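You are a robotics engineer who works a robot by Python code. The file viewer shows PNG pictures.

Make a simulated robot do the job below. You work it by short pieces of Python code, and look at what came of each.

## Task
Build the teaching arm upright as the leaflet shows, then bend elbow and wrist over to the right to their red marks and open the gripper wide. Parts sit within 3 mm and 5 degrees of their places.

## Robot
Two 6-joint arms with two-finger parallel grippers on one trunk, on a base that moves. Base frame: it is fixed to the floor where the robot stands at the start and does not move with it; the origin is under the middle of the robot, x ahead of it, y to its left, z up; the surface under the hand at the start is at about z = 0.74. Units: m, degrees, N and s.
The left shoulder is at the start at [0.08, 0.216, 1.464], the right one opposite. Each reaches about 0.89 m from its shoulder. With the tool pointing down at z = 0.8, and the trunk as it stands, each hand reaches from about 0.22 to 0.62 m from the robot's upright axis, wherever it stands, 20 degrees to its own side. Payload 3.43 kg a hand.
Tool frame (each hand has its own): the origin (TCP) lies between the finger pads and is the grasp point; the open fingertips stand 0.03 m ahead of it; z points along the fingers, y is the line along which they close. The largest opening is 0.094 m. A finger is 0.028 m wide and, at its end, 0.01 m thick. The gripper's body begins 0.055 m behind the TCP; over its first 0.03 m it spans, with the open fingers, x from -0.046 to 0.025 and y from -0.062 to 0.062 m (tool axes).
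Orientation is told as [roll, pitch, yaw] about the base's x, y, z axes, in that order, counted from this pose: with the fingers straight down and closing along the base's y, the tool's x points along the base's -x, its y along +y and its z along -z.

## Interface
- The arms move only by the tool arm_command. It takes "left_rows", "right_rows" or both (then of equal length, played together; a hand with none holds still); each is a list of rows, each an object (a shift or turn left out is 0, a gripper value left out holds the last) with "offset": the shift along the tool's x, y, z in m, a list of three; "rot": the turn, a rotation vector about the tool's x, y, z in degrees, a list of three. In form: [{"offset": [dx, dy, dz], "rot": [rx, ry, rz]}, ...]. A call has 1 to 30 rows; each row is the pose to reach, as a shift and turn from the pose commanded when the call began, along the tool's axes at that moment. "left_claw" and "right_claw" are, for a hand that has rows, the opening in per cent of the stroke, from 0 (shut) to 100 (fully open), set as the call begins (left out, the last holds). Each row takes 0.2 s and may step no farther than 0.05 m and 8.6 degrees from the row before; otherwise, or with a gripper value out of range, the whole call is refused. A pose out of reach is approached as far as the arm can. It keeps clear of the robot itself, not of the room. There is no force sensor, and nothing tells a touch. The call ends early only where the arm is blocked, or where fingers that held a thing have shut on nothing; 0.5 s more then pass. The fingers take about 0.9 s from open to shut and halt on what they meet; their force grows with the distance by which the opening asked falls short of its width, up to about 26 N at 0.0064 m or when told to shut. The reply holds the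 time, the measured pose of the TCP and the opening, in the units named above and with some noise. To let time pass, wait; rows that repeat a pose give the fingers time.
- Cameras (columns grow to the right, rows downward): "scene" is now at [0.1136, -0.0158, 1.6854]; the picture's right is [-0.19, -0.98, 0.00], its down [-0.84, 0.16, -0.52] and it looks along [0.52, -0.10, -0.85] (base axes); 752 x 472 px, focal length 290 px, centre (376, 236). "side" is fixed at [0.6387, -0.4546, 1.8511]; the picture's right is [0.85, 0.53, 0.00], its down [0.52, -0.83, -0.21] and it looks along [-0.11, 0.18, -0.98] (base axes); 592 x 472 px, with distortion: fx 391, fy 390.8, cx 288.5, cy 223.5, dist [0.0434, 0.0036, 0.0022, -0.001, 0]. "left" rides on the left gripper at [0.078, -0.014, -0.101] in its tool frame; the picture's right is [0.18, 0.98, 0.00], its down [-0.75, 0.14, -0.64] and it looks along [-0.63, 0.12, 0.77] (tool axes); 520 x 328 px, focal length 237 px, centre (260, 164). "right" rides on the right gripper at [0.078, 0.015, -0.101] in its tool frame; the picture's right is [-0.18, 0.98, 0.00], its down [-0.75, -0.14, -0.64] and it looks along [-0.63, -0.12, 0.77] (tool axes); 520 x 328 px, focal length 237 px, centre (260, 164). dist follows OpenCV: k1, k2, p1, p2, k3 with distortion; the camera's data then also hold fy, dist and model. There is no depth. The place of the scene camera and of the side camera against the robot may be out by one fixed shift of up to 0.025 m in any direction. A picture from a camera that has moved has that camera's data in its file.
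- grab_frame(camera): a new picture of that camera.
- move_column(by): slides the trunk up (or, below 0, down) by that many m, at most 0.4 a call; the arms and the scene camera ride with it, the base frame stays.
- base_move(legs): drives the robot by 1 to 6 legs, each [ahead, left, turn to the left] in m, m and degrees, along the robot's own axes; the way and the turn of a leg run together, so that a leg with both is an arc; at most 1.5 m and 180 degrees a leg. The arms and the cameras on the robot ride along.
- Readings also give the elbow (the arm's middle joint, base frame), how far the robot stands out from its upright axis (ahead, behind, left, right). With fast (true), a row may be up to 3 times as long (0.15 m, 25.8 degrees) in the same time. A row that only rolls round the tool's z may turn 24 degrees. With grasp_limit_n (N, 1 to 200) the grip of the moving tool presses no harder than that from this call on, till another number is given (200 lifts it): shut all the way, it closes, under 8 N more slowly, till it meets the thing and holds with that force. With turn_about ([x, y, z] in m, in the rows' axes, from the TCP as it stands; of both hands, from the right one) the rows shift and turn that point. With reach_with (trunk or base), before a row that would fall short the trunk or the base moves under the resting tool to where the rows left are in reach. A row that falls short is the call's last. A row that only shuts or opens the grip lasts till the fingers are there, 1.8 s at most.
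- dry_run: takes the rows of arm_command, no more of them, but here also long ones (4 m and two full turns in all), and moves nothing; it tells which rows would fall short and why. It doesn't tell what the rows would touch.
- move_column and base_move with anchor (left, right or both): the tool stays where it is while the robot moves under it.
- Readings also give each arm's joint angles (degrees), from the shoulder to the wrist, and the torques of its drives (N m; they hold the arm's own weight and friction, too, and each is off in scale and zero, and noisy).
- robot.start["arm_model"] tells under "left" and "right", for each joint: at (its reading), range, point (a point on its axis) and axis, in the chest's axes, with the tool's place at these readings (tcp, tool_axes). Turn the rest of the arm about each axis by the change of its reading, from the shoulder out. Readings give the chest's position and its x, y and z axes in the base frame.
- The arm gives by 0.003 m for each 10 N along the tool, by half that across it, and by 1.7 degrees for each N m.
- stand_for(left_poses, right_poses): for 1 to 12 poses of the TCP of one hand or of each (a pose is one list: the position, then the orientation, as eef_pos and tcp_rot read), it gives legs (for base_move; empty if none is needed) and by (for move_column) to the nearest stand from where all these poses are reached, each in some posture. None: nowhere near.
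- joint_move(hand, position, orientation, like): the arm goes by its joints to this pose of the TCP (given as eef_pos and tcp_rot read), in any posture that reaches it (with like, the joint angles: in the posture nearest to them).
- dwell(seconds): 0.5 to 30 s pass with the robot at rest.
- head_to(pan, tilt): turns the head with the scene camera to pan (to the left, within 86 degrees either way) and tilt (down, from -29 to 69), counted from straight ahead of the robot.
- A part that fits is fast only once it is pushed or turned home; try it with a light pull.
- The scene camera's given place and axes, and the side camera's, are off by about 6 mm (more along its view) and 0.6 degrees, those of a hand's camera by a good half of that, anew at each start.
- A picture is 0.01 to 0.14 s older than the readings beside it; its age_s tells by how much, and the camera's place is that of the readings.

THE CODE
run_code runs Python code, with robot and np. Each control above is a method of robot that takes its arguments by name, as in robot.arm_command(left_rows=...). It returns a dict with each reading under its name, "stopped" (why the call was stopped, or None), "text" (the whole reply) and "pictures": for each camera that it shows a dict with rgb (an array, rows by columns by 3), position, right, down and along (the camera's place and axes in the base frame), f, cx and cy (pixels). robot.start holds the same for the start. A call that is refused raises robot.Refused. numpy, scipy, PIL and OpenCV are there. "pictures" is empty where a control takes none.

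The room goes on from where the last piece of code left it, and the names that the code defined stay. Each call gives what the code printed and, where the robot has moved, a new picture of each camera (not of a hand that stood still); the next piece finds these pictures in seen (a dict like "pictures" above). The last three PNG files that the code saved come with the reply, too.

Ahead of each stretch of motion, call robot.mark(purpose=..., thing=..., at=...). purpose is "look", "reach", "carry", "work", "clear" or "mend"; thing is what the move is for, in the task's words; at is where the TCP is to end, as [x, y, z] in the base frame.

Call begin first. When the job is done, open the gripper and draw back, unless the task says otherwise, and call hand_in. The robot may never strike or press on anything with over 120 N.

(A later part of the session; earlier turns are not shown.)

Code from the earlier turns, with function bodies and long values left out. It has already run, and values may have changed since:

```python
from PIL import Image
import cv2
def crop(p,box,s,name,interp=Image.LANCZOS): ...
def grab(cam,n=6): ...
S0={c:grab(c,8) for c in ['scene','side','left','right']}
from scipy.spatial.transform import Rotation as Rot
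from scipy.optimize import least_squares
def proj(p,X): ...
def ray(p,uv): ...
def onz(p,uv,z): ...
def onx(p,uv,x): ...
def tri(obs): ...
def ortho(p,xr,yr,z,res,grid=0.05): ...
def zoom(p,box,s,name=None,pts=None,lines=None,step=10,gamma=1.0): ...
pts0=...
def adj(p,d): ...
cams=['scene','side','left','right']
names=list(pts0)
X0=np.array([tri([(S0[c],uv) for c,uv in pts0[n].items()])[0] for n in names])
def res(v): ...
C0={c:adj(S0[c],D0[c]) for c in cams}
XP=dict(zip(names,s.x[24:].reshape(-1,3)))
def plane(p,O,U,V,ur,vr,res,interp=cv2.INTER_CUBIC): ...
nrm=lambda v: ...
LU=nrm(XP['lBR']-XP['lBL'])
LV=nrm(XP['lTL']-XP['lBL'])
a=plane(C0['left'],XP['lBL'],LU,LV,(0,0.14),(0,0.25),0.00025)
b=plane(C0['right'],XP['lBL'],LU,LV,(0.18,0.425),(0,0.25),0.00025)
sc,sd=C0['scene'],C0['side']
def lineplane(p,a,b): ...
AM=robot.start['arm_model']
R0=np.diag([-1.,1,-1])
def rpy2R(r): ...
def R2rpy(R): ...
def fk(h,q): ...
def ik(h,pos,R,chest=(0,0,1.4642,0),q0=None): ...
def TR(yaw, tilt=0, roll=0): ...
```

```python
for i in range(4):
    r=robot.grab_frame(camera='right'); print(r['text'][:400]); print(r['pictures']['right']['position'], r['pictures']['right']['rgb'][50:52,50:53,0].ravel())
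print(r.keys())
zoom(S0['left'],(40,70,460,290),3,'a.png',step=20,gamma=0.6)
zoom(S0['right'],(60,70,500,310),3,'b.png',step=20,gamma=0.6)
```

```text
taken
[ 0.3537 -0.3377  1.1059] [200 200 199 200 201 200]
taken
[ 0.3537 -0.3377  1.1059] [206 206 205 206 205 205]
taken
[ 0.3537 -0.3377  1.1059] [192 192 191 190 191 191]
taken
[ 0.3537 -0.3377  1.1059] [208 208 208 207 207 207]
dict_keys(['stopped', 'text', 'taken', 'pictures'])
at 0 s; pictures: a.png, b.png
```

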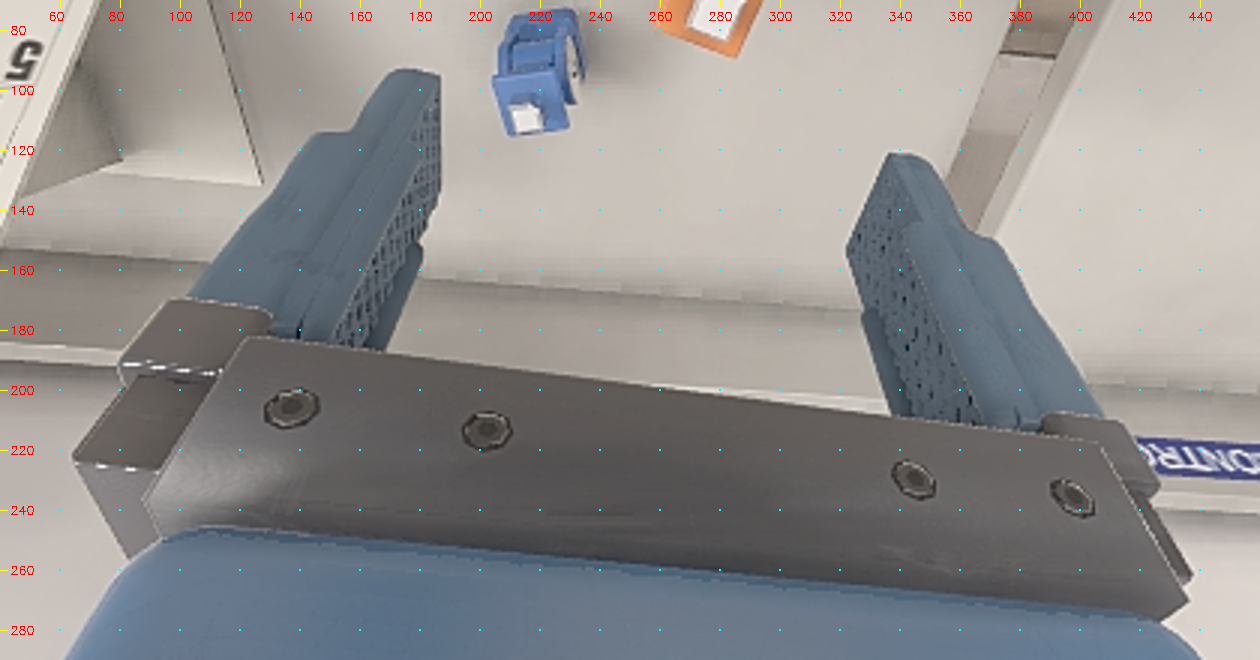

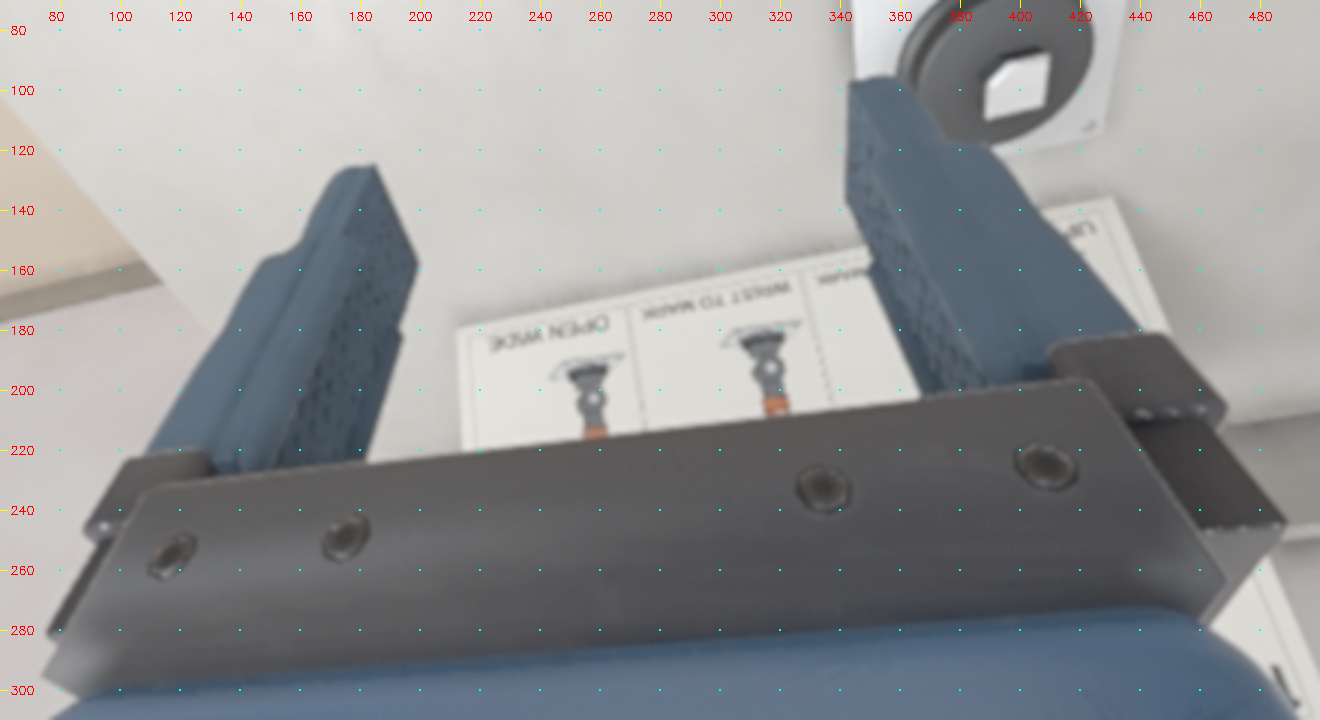

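```python
def camR(p):
    M=np.array([p['right'],p['down'],p['along']]).T; u,_,vt=np.linalg.svd(M); return u@vt
Rch=np.array(robot.start['chest axes']).T
NOM={}
for h,sy in (('left',-1),('right',1)):
    Rt=Rch@np.array(AM[h]['tool_axes']).T; Rt=Rot.from_matrix(Rt).as_matrix()
    NOM[h]=(np.array([0.0777,0.0145*sy,-0.101]),Rt.T@camR(S0[h])); print(NOM[h][1].T)
def toolcam(h,d):
    R=Rot.from_rotvec(d[3:6]).as_matrix()@NOM[h][1]
    return dict(position=NOM[h][0]+d[:3],right=R[:,0],down=R[:,1],along=R[:,2],f=236.8,cx=260.,cy=164.)
def toolpose(h,p):
    R=camR(p)@NOM[h][1].T; return p['position']-R@NOM[h][0],R
def handcam(h,p,d=None):
    d=DH[h] if d is None else d
    t,R=toolpose(h,p);c=toolcam(h,d);q=dict(p)
    q['position']=t+R@c['position']
    for k in ('right','down','along'): q[k]=R@c[k]
    q['tcp']=t;q['R']=R
    return q
tips={'left':[(186.7,95.2),(187,133.5),(336.5,121.2),(321.8,153.3)],'right':[(185,124.7),(199.7,157.7),(343,97),(341.7,137)]}
sym={'left':[((137.3,206.3),(397.7,235.7)),((202.2,213.2),(344.7,230)),((122.3,182.3),(407,217.3)),((64,224),(437.7,262.5))],
     'right':[((117.3,255.2),(408.5,225.6)),((175.2,249.2),(334.5,233.2)),((108.5,233),(423,195.5)),((75,282.5),(489,244))]}
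def selfres(dl,dr,g):
    r=[]
    Y=g[:12].reshape(4,3); tw,ty,tz=g[12:15]
    for h,d in (('left',dl),('right',dr)):
        c=toolcam(h,d)
        T=np.array([[tw,-ty,tz],[-tw,-ty,tz],[tw,ty,tz],[-tw,ty,tz]])
        r+=list(((proj(c,T)-tips[h])/0.5).ravel())
        for y,(a,b),sg in zip(Y,sym[h],(0.3,0.3,1,0.7)):
            r+=list((proj(c,y*[1,-1,1])-a)/sg)+list((proj(c,y)-b)/sg)
        r+=list(d[:3]/0.004)+list(np.degrees(d[3:])/0.35)
    r+=[(tw-0.014)/0.0004,(ty-0.047)/0.0004,(tz-0.03)/0.001,(Y[0,0]-Y[1,0])/0.0002,(Y[0,2]-Y[1,2])/0.0002]
    return r
g0=np.array([0.025,0.04,-0.063,0.025,0.02,-0.063,0.025,0.047,-0.055,0.02,0.06,-0.065,0.014,0.047,0.03])
s=least_squares(lambda v:selfres(v[:6],v[6:12],v[12:]),np.r_[np.zeros(12),g0],x_scale=0.001)
print(s.x[:3],np.degrees(s.x[3:6]),s.x[6:9],np.degrees(s.x[9:12]),s.x[12:]);print(np.round(s.fun,1))
def res(v):
    r=selfres(v[12:18],v[18:24],v[24:39]);C={}
    for i,c in enumerate(cams):
        d=v[6*i:6*i+6]
        if i<2:
            C[c]=adj(S0[c],d); r+=list(d[:3]/0.012)+list(np.degrees(d[3:])/0.45)
        else: C[c]=handcam(c,S0[c],d)
    X=v[39:].reshape(-1,3)
    for n,x in zip(names,X):
        for c,uv in pts0[n].items(): r+=list((proj(C[c],x)-uv)/0.4)
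    r+=list((X[:4,2]-X[:4,2].mean())/0.0003)+[(X[5,2]-X[6,2])/0.0005,(X[7,2]-X[8,2])/0.0005]
    return np.array(r)
pts0['jawR'].pop('side',None)
s=least_squares(res,np.r_[np.zeros(12),s.x,X0.ravel()],loss='soft_l1',x_scale=0.001)
D0={c:s.x[6*i:6*i+6] for i,c in enumerate(cams)};G0=s.x[24:39]
for c in cams: print(c,D0[c][:3],np.degrees(D0[c][3:]))
DH={h:D0[h].copy() for h in ('left','right')}
C0={c:(adj(S0[c],D0[c]) if c in('scene','side') else handcam(c,S0[c])) for c in cams}
XP=dict(zip(names,s.x[39:].reshape(-1,3)))
for n in names: print(n,XP[n],{c:np.round(proj(C0[c],XP[n])-uv,1) for c,uv in pts0[n].items()})
```

```text
[[ 0.1846  0.9828 -0.0004]
 [-0.7532  0.1412 -0.6425]
 [-0.6314  0.1189  0.7663]]
[[-0.1828  0.9831  0.0008]
 [-0.7539 -0.1397 -0.642 ]
 [-0.6311 -0.118   0.7667]]
[ 0.0017 -0.0003 -0.0031] [0.0732 0.0426 0.1604] [ 0.0003 -0.002   0.0045] [ 0.2064 -0.0248  0.2441] [ 0.0246  0.0383 -0.0625  0.0247  0.021  -0.0625  0.0245  0.0457 -0.0543
  0.0136  0.0595 -0.0633  0.0135  0.0472  0.0299]
[-0.6  0.3 -0.1 -0.5  0.1 -0.6  0.3  0.9 -0.  -0.6 -0.   0.6 -0.   0.9
  0.2 -0.7 -0.  -0.7 -0.4 -0.2  0.3  0.3 -0.1 -0.2  0.4 -0.1 -0.8  0.2
  0.1  0.5 -0.4 -0.8  0.7  0.8 -0.3  0.5 -0.6 -0.5 -0.2  0.4 -0.3 -0.3
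  0.4  0.4  0.2 -0.6 -0.2 -0.1  0.2  0.9 -0.1 -1.2  0.4  0.8  0.1 -0.5
  1.1  0.6 -0.1  0.7 -1.3  0.4 -0.1 -0.2  0.1]
scene [ 0.01   -0.0047 -0.0147] [-0.2464  0.1302  0.4879]
side [-0.0011 -0.005  -0.0041] [-0.0875  0.212   0.0764]
left [ 0.0017 -0.0004 -0.0032] [0.0545 0.0547 0.1191]
right [ 0.0001 -0.0018  0.0043] [0.2692 0.0914 0.2913]
pNL [ 0.4653 -0.1148  0.7437] {'side': array([-0. ,  0.2]), 'scene': array([ 0.1, -0.3]), 'right': array([ 0.1, -0.1])}
pNR [ 0.4765 -0.2441  0.7437] {'side': array([-0.3,  0.2]), 'scene': array([-0.3, -0.4]), 'right': array([ 0.1, -0.1])}
pFL [ 0.5933 -0.1029  0.7438] {'side': array([ 0. , -0.3]), 'scene': array([-0.4,  0.3]), 'right': array([-0.3,  0.1])}
pFR [ 0.6045 -0.2323  0.7437] {'side': array([-0.1, -0. ]), 'scene': array([-0. , -0.1])}
peg0 [ 0.5354 -0.1732  0.7795] {'side': array([-0.1,  0.1]), 'scene': array([-0.1, -0. ]), 'right': array([0., 0.])}
lBL [ 0.6392 -0.0853  0.7433] {'side': array([ 0.4, -0.5]), 'scene': array([-0.4,  0.1]), 'right': array([-0.3, -0.3]), 'left': array([-0.2,  0.1])}
lBR [ 0.6714 -0.5056  0.7432] {'side': array([-0.2, -0. ]), 'right': array([0. , 0.1])}
lTR [ 0.8213 -0.494   1.0043] {'side': array([ 0., -0.]), 'scene': array([ 0.1, -0.1])}
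lTL [ 0.7897 -0.075   1.0043] {'side': array([ 0.1, -0. ]), 'scene': array([0.1, 0.2])}
jawL [ 0.4315 -0.2856  0.8425] {'side': array([0.3, 0.2]), 'scene': array([ 0.5, -0.1]), 'right': array([ 0.1, -0.1])}
jawR [ 0.4256 -0.3154  0.8359] {'scene': array([0.1, 0.1]), 'right': array([0., 0.])}
pegO [0.6315 0.1765 0.8566] {'side': array([-0.1,  0.1]), 'scene': array([ 0.1, -0.2]), 'left': array([ 0.1, -0. ])}
pegB [0.7053 0.1036 0.8266] {'side': array([ 0.2, -0. ]), 'scene': array([-0. ,  0.1]), 'left': array([-0.1, -0.1])}
pegG [ 0.851  -0.5579  0.8582] {'side': array([-0.,  0.]), 'scene': array([-0.1, -0. ])}
tNR [ 0.3732 -0.7023  0.7366] {'side': array([ 0., -0.]), 'scene': array([0.1, 0.1]), 'right': array([0., 0.])}
oF1 [0.6105 0.1621 0.8408] {'side': array([0.1, 0. ]), 'left': array([-0., -0.])}
oF3 [0.6525 0.1902 0.8449] {'side': array([ 0., -0.]), 'left': array([0.1, 0. ]), 'scene': array([ 0.6, -0.1])}
bF1 [0.6846 0.1137 0.8127] {'side': array([ 0.1, -0. ]), 'left': array([-0., -0.])}
bF2 [0.7146 0.1246 0.8121] {'side': array([-0.4,  0.1]), 'left': array([-0. ,  0.3]), 'scene': array([-0.2,  0.4])}
bF3 [0.7245 0.0939 0.8129] {'side': array([-0.,  0.]), 'left': array([-0.,  0.]), 'scene': array([-0.1,  0. ])}
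at 0 s; pictures: none, as the robot has not moved
```

```python
from scipy.interpolate import PchipInterpolator
from scipy.spatial.transform import Slerp
CMD={};LAST={}
def show(r,hands=('left','right')):
    LAST['r']=r
    print('t',r.get('time_s'),'stopped',r['stopped'],'chest',r.get('chest position'),r.get('robot x, y, heading'))
    for h in hands:
        print(h,r[h+'_eef_pos'],r[h+'_tcp_rot'],'open',r[h+'_opening'],'q',r[h+'_joint angles'],'tq',r[h+'_joint torques'])
def pose(h):
    p=robot.grab_frame(camera=h)['pictures'][h]; return toolpose(h,p)
def sync(*hs):
    for h in hs: CMD[h]=pose(h); print('sync',h,CMD[h][0],R2rpy(CMD[h][1]))
robot.mark(purpose='reach',thing='grey shoulder part of the teaching arm',at=[0.851,-0.558,0.835])
r=robot.base_move(legs=[[0.102,-0.295,5.0]],anchor='left');show(r);print(r['text'][:300])
sync('left','right')
```

```text
t 6.8 stopped None chest [0.1147, -0.2915, 1.4645] [0.1113, -0.2894, 5.3]
left [0.6184, 0.1513, 1.0291] [-0.2, -0.1, 0.1] open 0.0938 q [21.5, 25.0, 0.0, 87.0, 0.2, -111.9, -26.4] tq [-0.52, 11.79, 0.35, 3.66, 0.1, 0.16, 0.01]
right [0.5763, -0.6044, 1.0051] [0.0, -0.1, 5.0] open 0.0941 q [21.2, 5.8, 0.0, 109.5, 0.0, -115.2, -21.3] tq [0.33, 10.41, -0.08, 6.93, 0.03, -0.15, -0.1]
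time_s: 6.8
left_eef_pos: [0.6184, 0.1513, 1.0291]
left_tcp_rot: [-0.2, -0.1, 0.1]
left_opening: 0.0938
left_joint angles: [21.5, 25.0, 0.0, 87.0, 0.2, -111.9, -26.4]
left_joint torques: [-0.52, 11.79, 0.35, 3.66, 0.1, 0.16, 0.01]
left_elbow: [0.3424, 0.0164, 1.1504]
right_eef_pos: [0.5763, -0.6044,
sync left [0.62   0.1524 1.0296] [-0.3052 -0.0542  0.0749]
sync right [ 0.5759 -0.6043  1.0037] [ 0.0614 -0.1081  4.905 ]
at 7 s; pictures: scene, right, side
```

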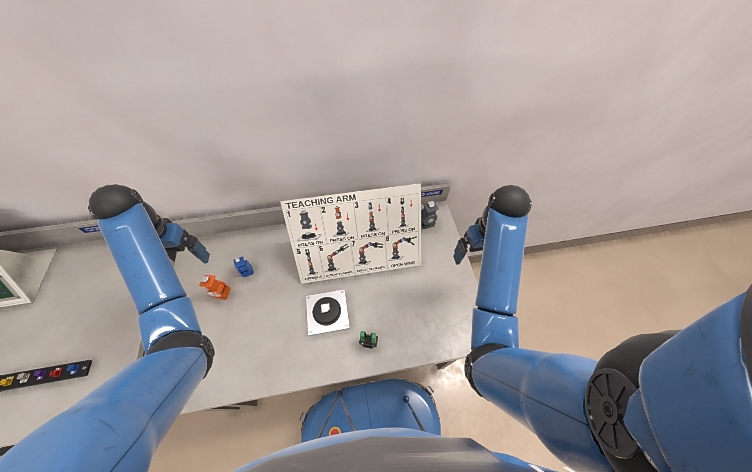

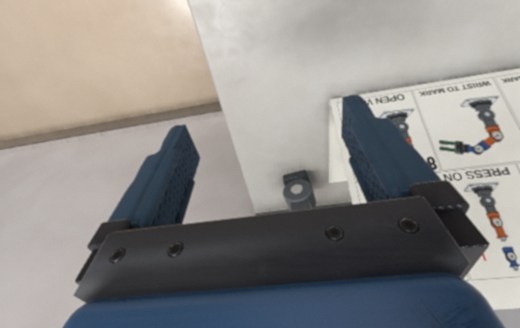

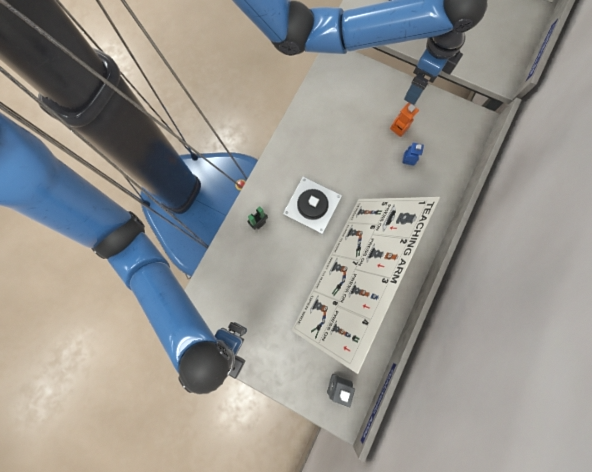

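```python
VIEWS={}
def fkw(h,r):
    t,R,_=fk(h,r[h+'_joint angles']);Rc=Rot.from_matrix(np.array(r['chest axes']).T).as_matrix()
    return np.array(r['chest position'])+Rc@t,Rc@R
def best(h,r=None,p=None,verbose=True):
    r=r or LAST['r']; a=toolpose(h,p) if p is not None else pose(h)
    b=(np.array(r[h+'_eef_pos']),rpy2R(r[h+'_tcp_rot'])); c=fkw(h,r)
    t=(a[0]+b[0]+c[0])/3;R=Rot.from_matrix([a[1],b[1],c[1]]).mean([1,1,2]).as_matrix()
    if verbose: print(h,'cam',a[0],'eef',b[0],'fk',c[0],'rot',np.round(R2rpy(R),2))
    return t,R
def view(name,h,n=4):
    p=grab(h,n)
    if h in('left','right'): p['T']=best(h,None,p)
    p['cam']=h;VIEWS[name]=p;return cal(p)
def cal(p,d=None,e=None):
    h=p['cam']
    if h=='side': return adj(p,D0['side'] if d is None else d)
    if h=='scene':
        d=D0['scene'] if d is None else d; Q=camR(p)@camR(S0['scene']).T
        return adj(p,np.r_[Q@d[:3],Q@d[3:]])
    t,R=p['T']
    if e is not None: t=t+e[:3];R=Rot.from_rotvec(e[3:]).as_matrix()@R
    c=toolcam(h,DH[h] if d is None else d);q=dict(p);q['position']=t+R@c['position']
    for k in ('right','down','along'): q[k]=R@c[k]
    return q
for c in cams:
    p=dict(S0[c]);p['cam']=c
    if c in('left','right'): p['T']=best(c,robot.start,p)
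    VIEWS[c+'0']=p
for c in cams: view(c+'1',c)
r=robot.move_column(by=-0.125);show(r)
for c in ['scene','left','right']: view(c+'2',c)
```

```text
left cam [0.6196 0.1522 1.0289] eef [0.6186 0.1513 1.0289] fk [0.6189 0.152  1.0305] rot [-0.    0.02 -0.  ]
right cam [ 0.4317 -0.3523  1.0051] eef [ 0.4307 -0.3519  1.0038] fk [ 0.4307 -0.3529  1.0049] rot [-0.06 -0.11 -0.  ]
left cam [0.62   0.1524 1.0296] eef [0.6184 0.1513 1.0291] fk [0.6185 0.1511 1.0316] rot [-0.18 -0.12  0.07]
right cam [ 0.5759 -0.6043  1.0037] eef [ 0.5763 -0.6044  1.0051] fk [ 0.5746 -0.6042  1.0049] rot [ 0.   -0.1   5.03]
t 8.9 stopped None chest [0.1155, -0.2907, 1.339] [0.1113, -0.2894, 5.3]
left [0.6201, 0.1546, 0.9054] [-0.2, -0.2, 0.1] open 0.0938 q [21.6, 25.0, 0.0, 86.8, 0.2, -111.8, -26.4] tq [-0.28, 11.1, 0.33, 3.48, 0.14, 0.23, 0.01]
right [0.5749, -0.6028, 0.8812] [-0.1, -0.1, 5.0] open 0.0941 q [21.2, 5.9, 0.0, 109.6, 0.0, -115.3, -21.2] tq [0.29, 10.07, -0.04, 6.63, 0.04, -0.04, -0.09]
left cam [0.6189 0.1526 0.9043] eef [0.6201 0.1546 0.9054] fk [0.6191 0.1525 0.905 ] rot [-0.19 -0.14  0.09]
right cam [ 0.5752 -0.6038  0.8807] eef [ 0.5749 -0.6028  0.8812] fk [ 0.5762 -0.6037  0.8809] rot [-0.08 -0.19  4.99]
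at 9 s; pictures: scene, right, left, side
```

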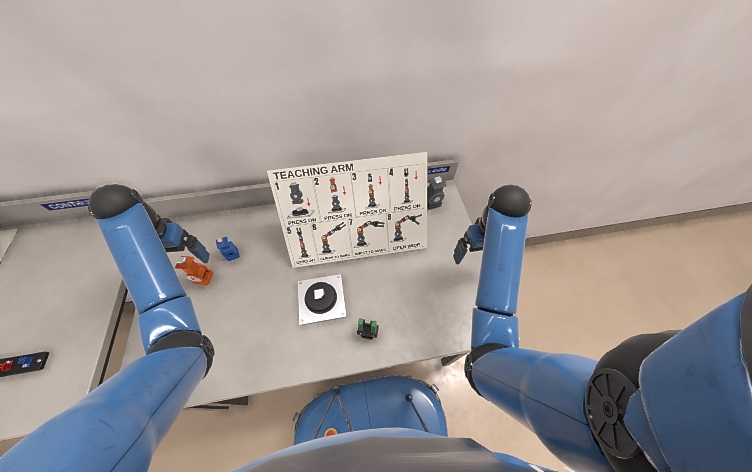

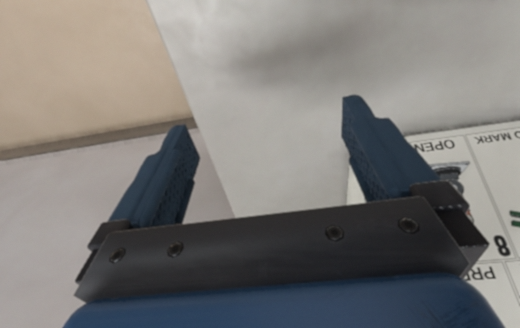

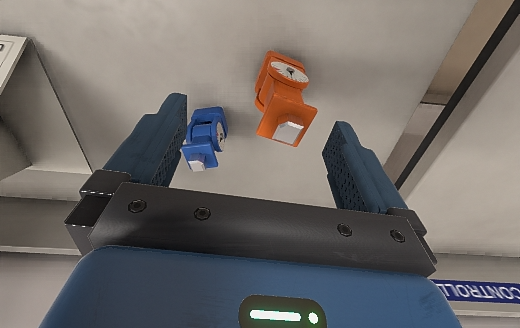

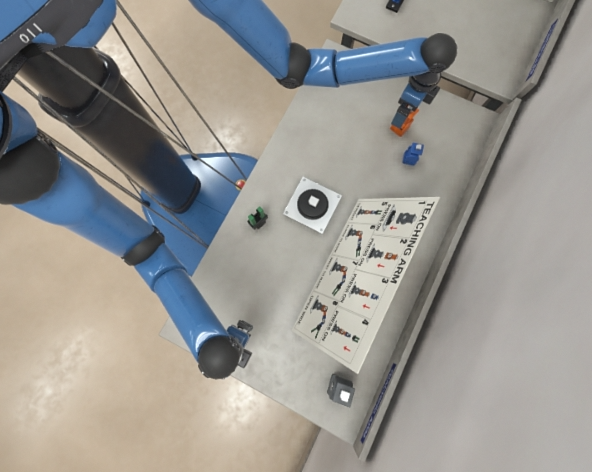

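```python
zoom(VIEWS['left2'],(170,40,330,180),8,'a.png',gamma=0.75)
zoom(VIEWS['right1'],(270,70,520,220),6,'b.png',gamma=0.7)
Image.fromarray(plane(cal(VIEWS['scene2']),XP['lBL'],LU,LV,(0,0.425),(0,0.305),0.0003)).save('c.png')
```

```text
at 9 s; pictures: a.png, b.png, c.png
```

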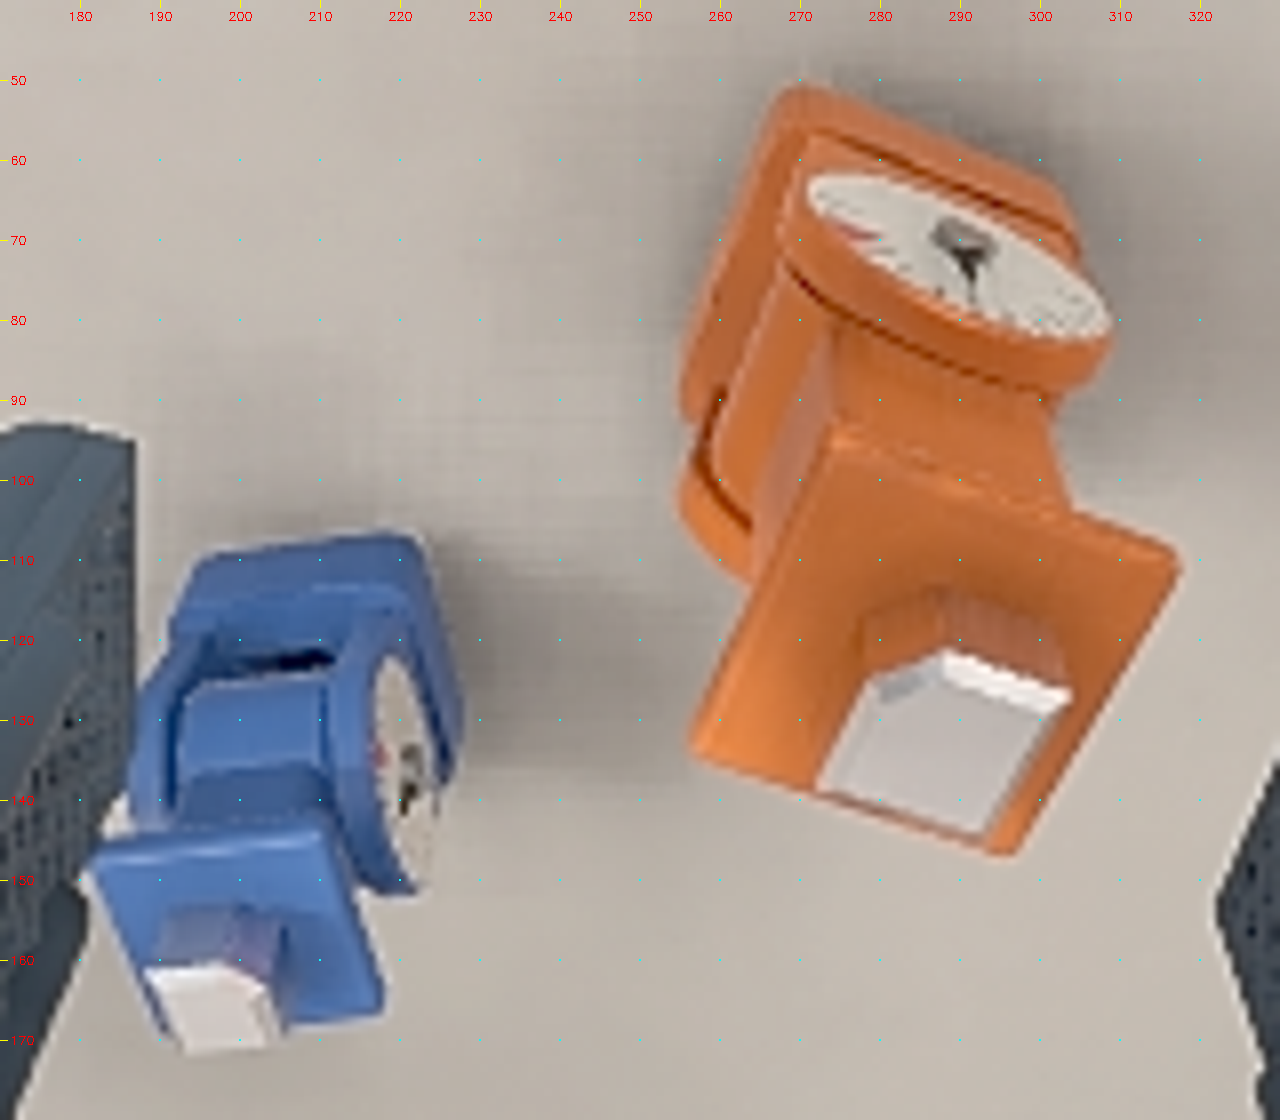

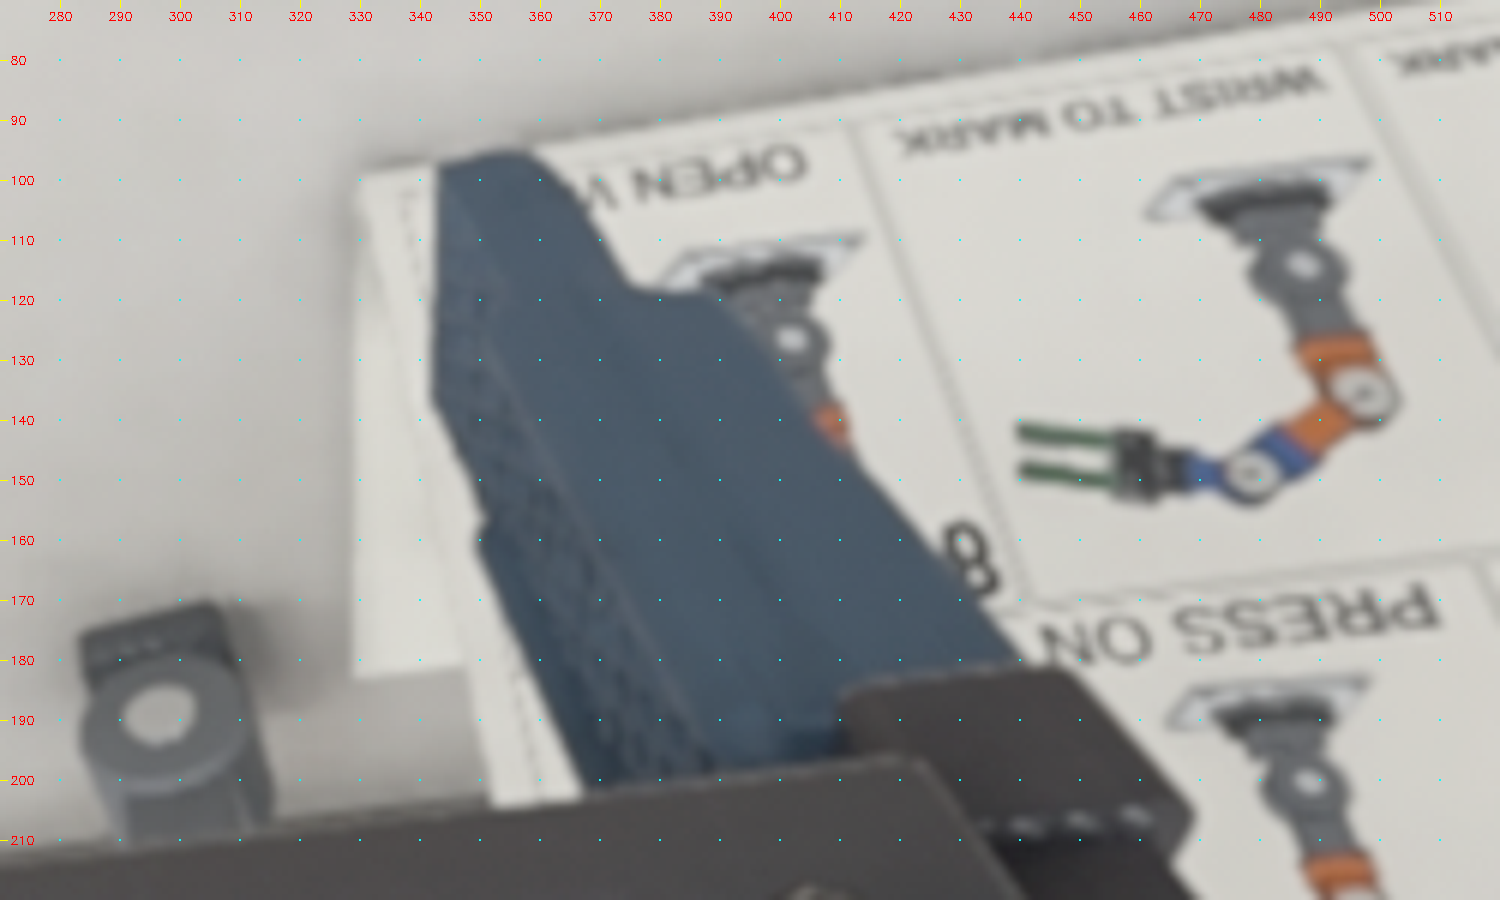

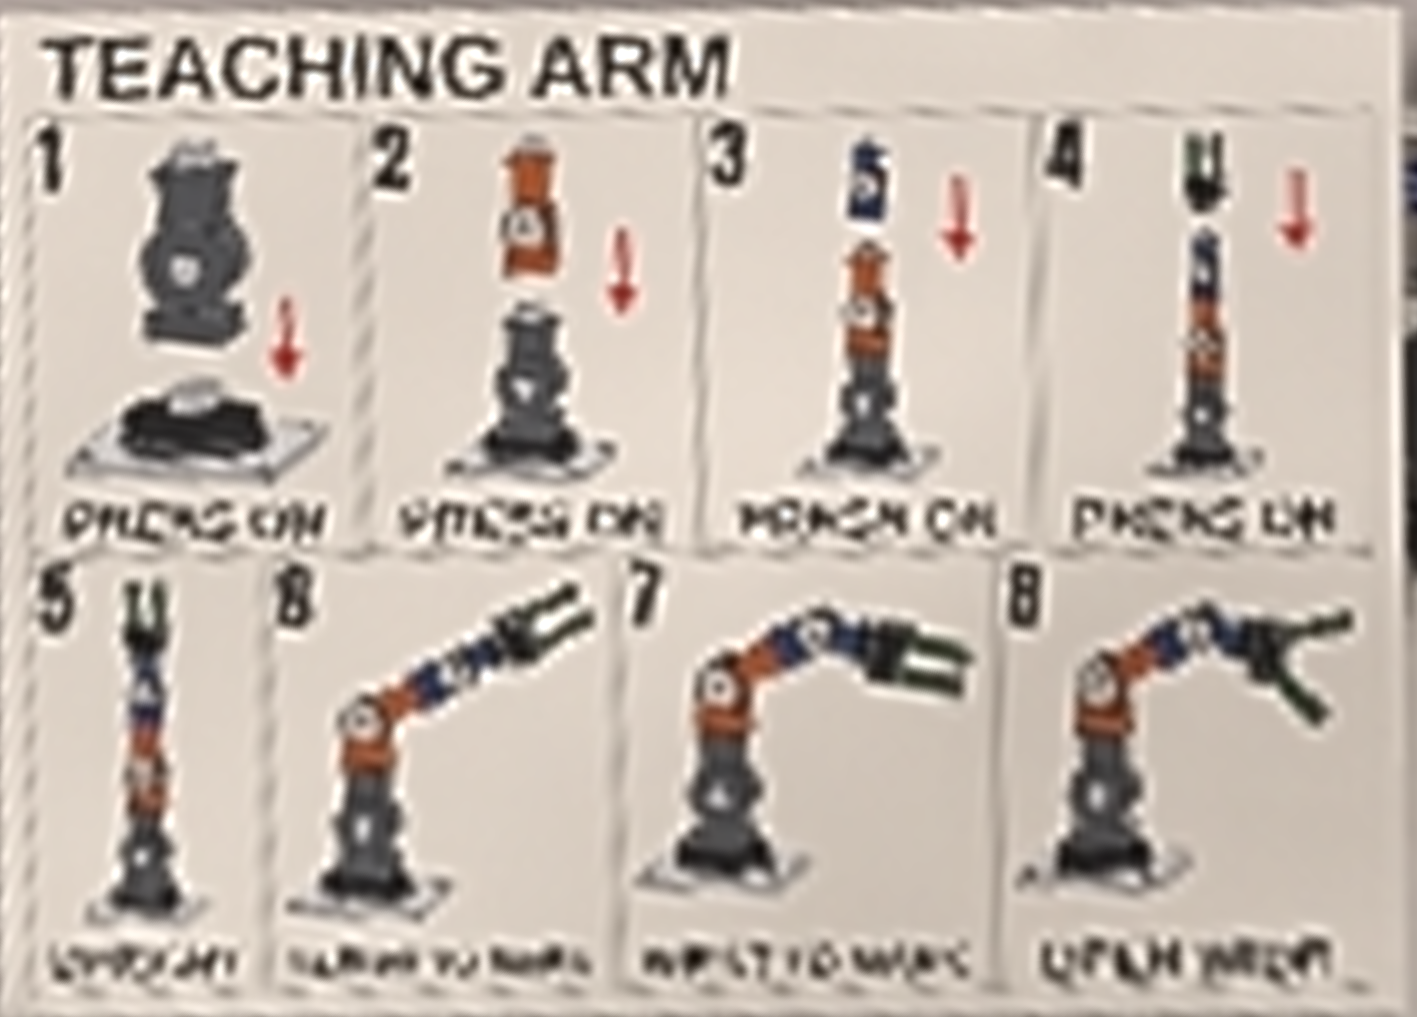

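```python
def plan(start,wps,v=0.16,w=28,nmin=2,ease=True):
    P=[start[0]]+[np.array(a,float) for a,_ in wps];Rs=[start[1]]
    for _,b in wps: Rs.append(Rs[-1] if b is None else b)
    P=np.array(P);RR=Rot.from_matrix(Rs)
    dt=[max(np.linalg.norm(P[i+1]-P[i])/v,np.degrees((RR[i].inv()*RR[i+1]).magnitude())/w,1e-3) for i in range(len(P)-1)]
    T=np.r_[0,np.cumsum(dt)];fp=PchipInterpolator(T,P);fr=Slerp(T,RR)
    n=max(nmin,int(np.ceil(T[-1]/0.2))+(2 if ease and T[-1]>0.5 else 0))
    wgt=np.ones(n)
    if ease and n>=5: wgt[[0,-1]]=0.35;wgt[[1,-2]]=0.75
    ts=np.clip(np.cumsum(wgt)/wgt.sum(),0,1)*T[-1]
    return [(fp(t),fr(t).as_matrix()) for t in ts]
def torows(start,path):
    t0,Rc=start
    return [{'offset':[float(x) for x in Rc.T@(p-t0)],'rot':[float(x) for x in Rot.from_matrix(Rc.T@R).as_rotvec(degrees=True)]} for p,R in path]
def run(paths,claws={},dry=False,**kw):
    n=max(len(p) for p in paths.values());args={}
    for h,p in paths.items():
        p=list(p)+[p[-1]]*(n-len(p));args[h+'_rows']=torows(CMD[h],p)
    if dry:
        r=robot.dry_run(**args);print(n,'rows',r['text']);return r
    for h,c in claws.items():
        if c is not None: args[h+'_claw']=float(c)
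    r=robot.arm_command(**args,**kw)
    for h,p in paths.items(): CMD[h]=(np.array(p[-1][0]),p[-1][1])
    show(r,list(paths))
    if r['stopped'] or not r['text'].startswith('time_s'): print(r['text'][:500])
    for h in paths:
        t,R=best(h,verbose=False);print(h,'best',t,np.round(R2rpy(R),2),'minus cmd mm',np.round((t-CMD[h][0])*1000,1),'deg',np.round(Rot.from_matrix(R@CMD[h][1].T).as_rotvec(degrees=True),2))
    return r
def go(h,wps,claw=None,dry=False,v=0.16,w=28,nmin=2,ease=True,**kw):
    return run({h:plan(CMD[h],wps,v,w,nmin,ease)},{h:claw},dry,**kw)
def grip(h,claw,**kw): return run({h:[CMD[h]]},{h:claw},**kw)
CMD['left']=VIEWS['left2']['T'];CMD['right']=VIEWS['right2']['T']
hub=tri([(cal(VIEWS['right1']),(296.5,189)),(cal(VIEWS['side0']),(332.2,385))]);print(hub)
wp=[((0.72,-0.597,0.895),TR(12,12)),((0.817,-0.568,0.885),TR(15,15))]
r=go('right',wp,dry=True)
go('right',wp+[((0.851,-0.558,0.841),TR(15,15)),((0.851,-0.558,0.87),TR(15,15))],dry=True)
```

```text
(array([ 0.8272, -0.562 ,  0.7863]), [array([ 1. , -0.3]), array([-0.2,  0.8])])
10 rows every row is in reach
13 rows every row is in reach
at 9 s; pictures: scene, side
```

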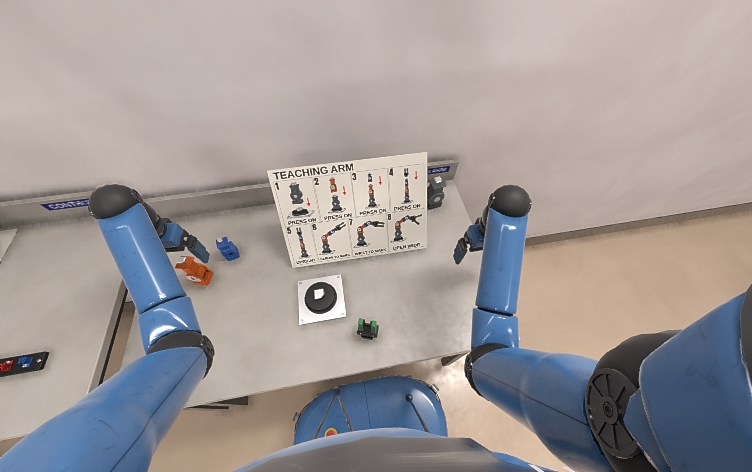

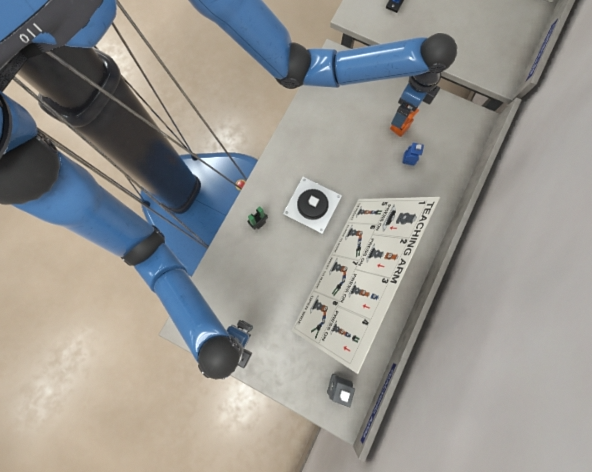

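```python
robot.mark(purpose='reach',thing='grey shoulder part of the teaching arm',at=[0.851,-0.558,0.841])
r=go('right',wp,claw=75)
c=view('right3','right');view('side3','side');view('scene3','scene')
zoom(c,(210,40,350,220),6,'a.png',gamma=0.6)
```

```text
t 11.3 stopped None chest [0.1156, -0.2906, 1.339] [0.1113, -0.2894, 5.3]
right [0.8169, -0.5676, 0.8825] [-0.1, -14.7, 15.0] open 0.0711 q [13.6, 35.3, 0.0, 64.3, 5.7, -86.1, -23.3] tq [0.24, 18.53, -0.07, 7.62, 0.14, 0.21, -0.06]
right best [ 0.817  -0.5685  0.8827] [ -0.11 -14.7   14.98] minus cmd mm [-0.  -0.5 -2.3] deg [-0.18  0.27 -0.05]
right cam [ 0.8173 -0.569   0.8825] eef [ 0.8169 -0.5676  0.8825] fk [ 0.8167 -0.5689  0.8831] rot [ -0.11 -14.7   14.98]
at 11 s; pictures: scene, right, side, a.png
```

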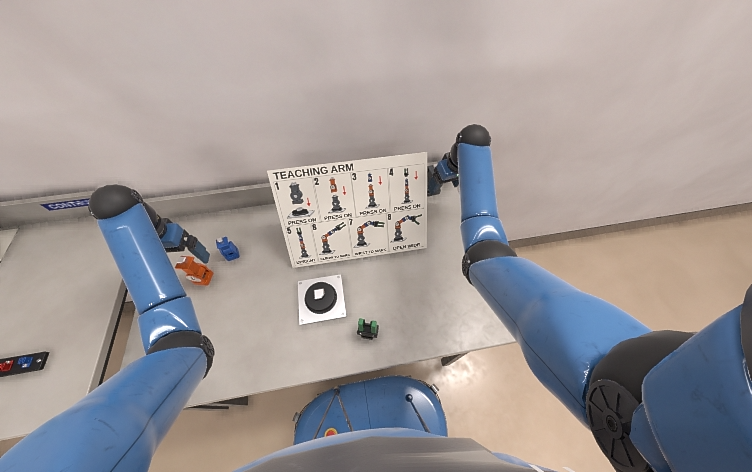

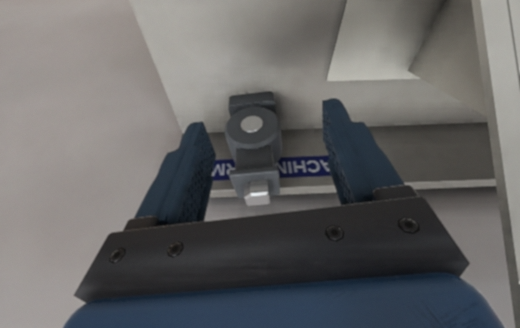

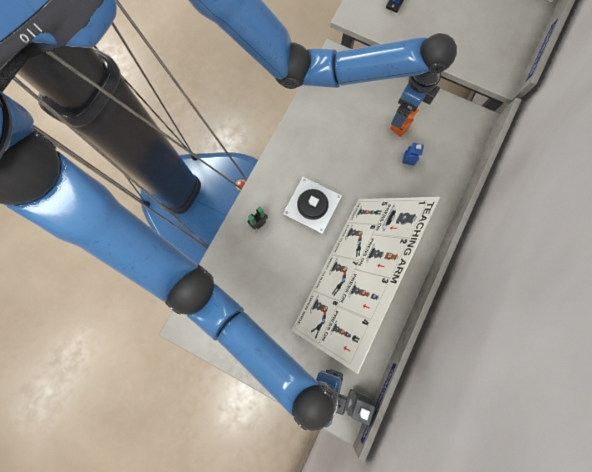

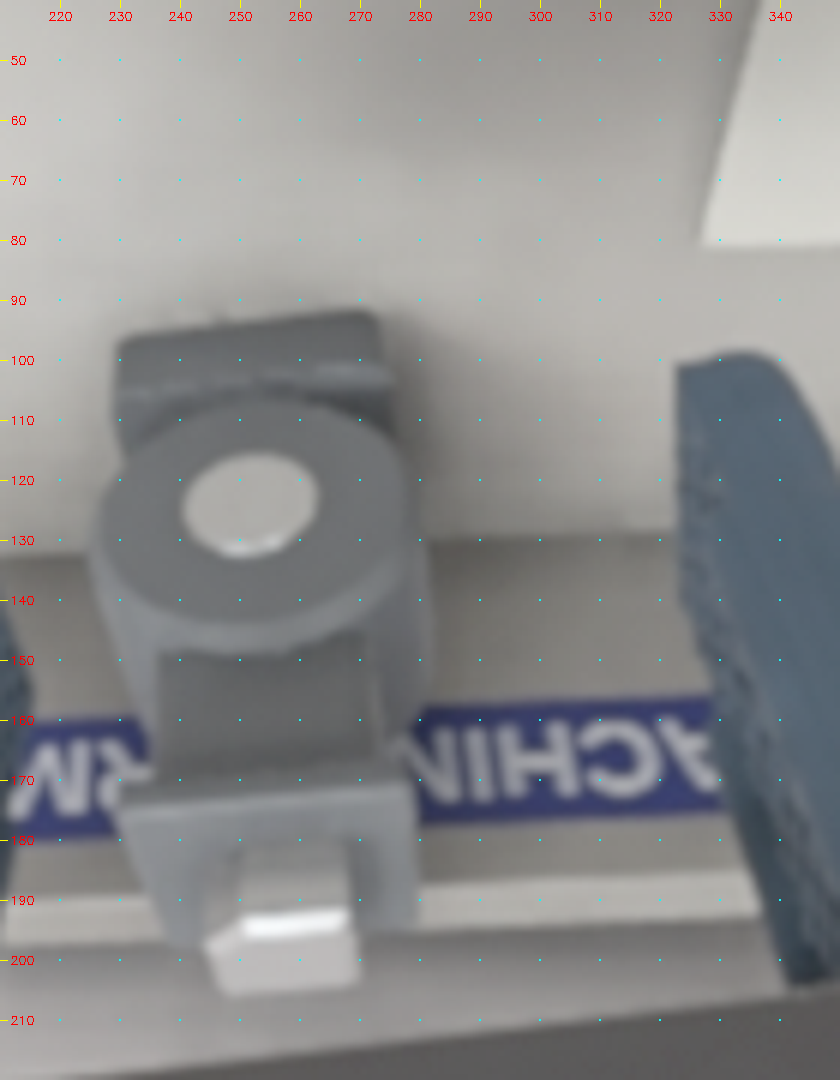

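```python
# general adjustment: named parameters with priors, observations as (view, function of params, uv, sigma)
PAR={};PRI={};OBS=[]
def par(n,val,sig=None):
    PAR[n]=np.atleast_1d(np.array(val,float))
    if sig is not None: PRI[n]=(PAR[n].copy(),np.broadcast_to(np.array(sig,float),PAR[n].shape))
rad=np.radians
for c in cams:
    par('c_'+c,np.zeros(6),[0.012]*3+[rad(.45)]*3 if c in('scene','side') else None);PAR['c_'+c]=D0[c].copy()
par('g',G0);par('zt',0.74,0.003)
def body(P,n,l):
    x=P[n];z=x[3] if len(x)>3 else P['zt'][0];c,s_=np.cos(x[2]),np.sin(x[2])
    return np.array([x[0]+c*l[0]-s_*l[1],x[1]+s_*l[0]+c*l[1],z+l[2]])
def obs(v,f,uv,sig=0.5,tag=''):
    if 'e_'+v not in PAR and VIEWS[v]['cam']!='side': par('e_'+v,np.zeros(6),[0.0005]*3+[rad(.06)]*3)
    OBS.append((v,f,np.array(uv,float),sig,tag))
def free(n,d,sig=0.5):
    if n not in PAR: par(n,tri([(cal(VIEWS[v]),uv) for v,uv in d.items()])[0])
    for v,uv in d.items(): obs(v,lambda P,n=n:P[n],uv,sig,n)
def camP(v,P=None):
    P=P or PAR;p=VIEWS[v];h=p['cam']
    if h=='side': return cal(p,P['c_side'])
    if h=='scene': return adj(cal(p,P['c_scene']),P.get('e_'+v,np.zeros(6)))
    return cal(p,P['c_'+h],P.get('e_'+v))
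def solve(only=None,sel=None,quiet=False):
    ks=list(PAR) if only is None else list(only)
    O=OBS if sel is None else [o for o in OBS if sel(o)]
    sz=np.cumsum([0]+[len(PAR[k]) for k in ks]);vs=sorted({o[0] for o in O});cache={}
    def cp(v,P):
        key=(v,P['c_'+VIEWS[v]['cam']].tobytes(),P['e_'+v].tobytes() if 'e_'+v in P else 0)
        if key not in cache: cache[key]=camP(v,P)
        return cache[key]
    def un(x):
        P=dict(PAR);P.update({k:x[sz[i]:sz[i+1]] for i,k in enumerate(ks)});return P
    def f(x):
        P=un(x);C={v:cp(v,P) for v in vs}
        r=[(proj(C[v],fn(P))-uv)/sg for v,fn,uv,sg,_ in O]
        r+=[(P[k]-PRI[k][0])/PRI[k][1] for k in ks if k in PRI]
        if 'g' in ks:
            key=(P['c_left'].tobytes(),P['c_right'].tobytes(),P['g'].tobytes())
            if key not in cache: cache[key]=np.array(selfres(P['c_left'],P['c_right'],P['g']))
            r.append(cache[key])
        return np.concatenate(r)
    s=least_squares(f,np.concatenate([PAR[k] for k in ks]),loss='soft_l1',f_scale=1.5,x_scale=0.001,max_nfev=25,ftol=1e-5)
    PAR.update({k:v.copy() for k,v in un(s.x).items()})
    for c in cams: D0[c]=PAR['c_'+c]
    for h in DH: DH[h]=PAR['c_'+h]
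    e=s.fun[:2*len(O)].reshape(-1,2)
    if not quiet:
        print('rms',np.sqrt((e**2).mean()))
        for o,x in zip(O,e):
            if np.abs(x).max()>2.2: print('  outlier',o[0],o[4],o[2],np.round(x*o[3],1))
par('plate',[0.535,-0.173,rad(5),0.744]);par('dplate',[0.065,0.036])
for n,(i,j) in dict(pNL=(-1,1),pNR=(-1,-1),pFL=(1,1),pFR=(1,-1)).items():
    for c,uv in pts0[n].items(): obs(c+'0',lambda P,i=i,j=j:body(P,'plate',(i*P['dplate'][0],j*P['dplate'][0],0)),uv,0.4,n)
for c,uv in pts0['peg0'].items(): obs(c+'0',lambda P:body(P,'plate',(0,0,P['dplate'][1])),uv,0.4,'peg0')
for n in ['lBL','lBR','lTR','lTL','jawL','jawR']: free(n,{c+'0':uv for c,uv in pts0[n].items()})
free('lBR',{'right1':(329.5,99)},1)
par('tNR',[0.373,-0.70,0])
for c,uv in pts0['tNR'].items(): obs(c+'0',lambda P:body(P,'tNR',(0,0,0)),uv,0.7,'tNR')
PRI['tNR']=(PAR['tNR'].copy(),np.ones(3))
# dims: flange half, flange top h, peg top h, bottom half, hub a, hub h
par('G',[0.851,-0.558,rad(15)]);par('dG',[0.022,0.106,0.12,0.026,0.026,0.046],0.005)
par('O',[0.6315,0.1765,rad(-12)]);par('dO',[0.018,0.104,0.118,0.022,0.022,0.046],0.005)
par('B',[0.7053,0.1036,rad(-70)]);par('dB',[0.016,0.074,0.088,0.018,0.018,0.04],0.005)
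def loc(P,k,kind,i=0,j=0):
    d=P['d'+k]
    return {'fl':(i*d[0],j*d[0],d[1]),'peg':(0,0,d[2]),'bot':(i*d[3],j*d[3],0),'hub':(-d[4],0,d[5])}[kind]
def pobs(v,n,k,L,sig=0.6):
    for kind,i,j,uv in L: obs(v,lambda P,kind=kind,i=i,j=j:body(P,n,loc(P,k,kind,i,j)),uv,sig*(1.6 if kind=='bot' else 1),f'{n}{kind}{i}{j}')
pobs('right3','G','G',[('fl',-1,-1,(229,175)),('fl',-1,1,(279.5,170.5)),('fl',1,-1,(238,198.5)),('fl',1,1,(280.3,194.3)),('hub',0,0,(251.7,123.7)),('bot',-1,-1,(229.3,96)),('bot',-1,1,(273,91)),('peg',0,0,(257.5,200.6))])
pobs('side0','G','G',[('fl',-1,1,(337.3,382.5)),('fl',1,1,(355.2,388.5)),('fl',1,-1,(350.2,408)),('fl',-1,-1,(332.5,401.8)),('peg',0,0,(344.9,396.1))],0.4)
pobs('right1','G','G',[('hub',0,0,(296.5,188.8)),('bot',-1,-1,(283,175.7)),('bot',-1,1,(306,169.7))])
pobs('scene0','G','G',[('peg',0,0,(478.7,167.3))])
l0=lambda x,y:(180+x/9,15+y/9)
pobs('left0','O','O',[('fl',-1,-1,l0(812,312)),('fl',-1,1,l0(1070,410)),('fl',1,1,l0(945,677)),('fl',1,-1,l0(700,580)),('peg',0,0,l0(887,542)),('hub',0,0,l0(912,220))])
pobs('left0','B','B',[('fl',-1,-1,l0(405,706)),('fl',-1,1,l0(455,880)),('fl',1,1,l0(265,907)),('fl',1,-1,l0(213,725)),('peg',0,0,l0(318,854))])
l2=lambda x,y:(170+x/8,40+y/8)
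pobs('left2','O','O',[('fl',-1,-1,l2(832,432)),('fl',-1,1,l2(1187,562)),('fl',1,1,l2(1012,860)),('fl',1,-1,l2(686,753)),('peg',0,0,l2(938,754)),('hub',0,0,l2(965,240)),('bot',-1,-1,l2(790,78)),('bot',-1,1,l2(1060,185))])
pobs('left2','B','B',[('fl',-1,-1,l2(322,835)),('fl',-1,1,l2(388,1014)),('fl',1,-1,l2(87,860)),('peg',0,0,l2(214,1015)),('hub',0,0,l2(412,770)),('bot',-1,-1,l2(418,528)),('bot',1,-1,l2(198,555))])
for c in ('side','scene'):
    pobs(c+'0','O','O',[('peg',0,0,pts0['pegO'][c])],0.4);pobs(c+'0','B','B',[('peg',0,0,pts0['pegB'][c])],0.4)
import time;t0=time.time();solve();print(time.time()-t0)
def rep(*ks):
    for k in ks:
        x=PAR[k].copy()
        if k[:2] in('c_','e_'): x[3:]=np.degrees(x[3:])
        elif k[0]!='d' and len(x)>=3: x[2]=np.degrees(x[2])
        print(k,x)
rep('c_scene','c_side','c_left','c_right','zt','plate','dplate','G','dG','O','dO','B','dB','e_right3')
```

```text
rms 0.7797581089673966
  outlier side0 tNR [160. 334.] [ 0.3 -2.2]
  outlier right3 Gfl11 [280.3 194.3] [ 1.5 -0.1]
  outlier side0 Gfl-11 [337.3 382.5] [1.1 0.1]
  outlier side0 Gfl11 [355.2 388.5] [0.3 1.1]
3.793264865875244
c_scene [ 0.0055 -0.005  -0.0105 -0.2338 -0.0762  0.5247]
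c_side [-0.0056 -0.0065  0.0071 -0.1774 -0.176   0.3214]
c_left [ 0.0027 -0.0009 -0.0041 -0.048  -0.2327  0.0041]
c_right [ 0.0011 -0.0013  0.0036  0.3782 -0.1983  0.4297]
zt [0.7397]
plate [ 0.536  -0.1743  5.2141  0.7436]
dplate [0.0649 0.0366]
G [ 0.8568 -0.5622 11.5003]
dG [0.0218 0.1049 0.1202 0.0237 0.0235 0.0476]
O [  0.6305   0.1757 -10.2783]
dO [0.0186 0.106  0.1223 0.0204 0.0216 0.0442]
B [  0.7043   0.1044 -71.4781]
dB [0.0155 0.0761 0.0914 0.018  0.0184 0.0399]
e_right3 [-0.0492  0.0035 -0.0015  0.0067  0.0338  0.0262]
at 11 s; pictures: none, as the robot has not moved
```

```python
a=zoom(VIEWS['side1'],(280,340,410,460),6,gamma=0.7);b=zoom(VIEWS['side3'],(280,340,410,460),6,gamma=0.7)
Image.fromarray(np.hstack([a,b])).save('a.png')
zoom(VIEWS['side3'],(330,380,390,435),16,'b.png',gamma=0.7)
zoom(VIEWS['scene3'],(410,140,490,210),12,'c.png',gamma=0.7)
```

```text
at 11 s; pictures: a.png, b.png, c.png
```

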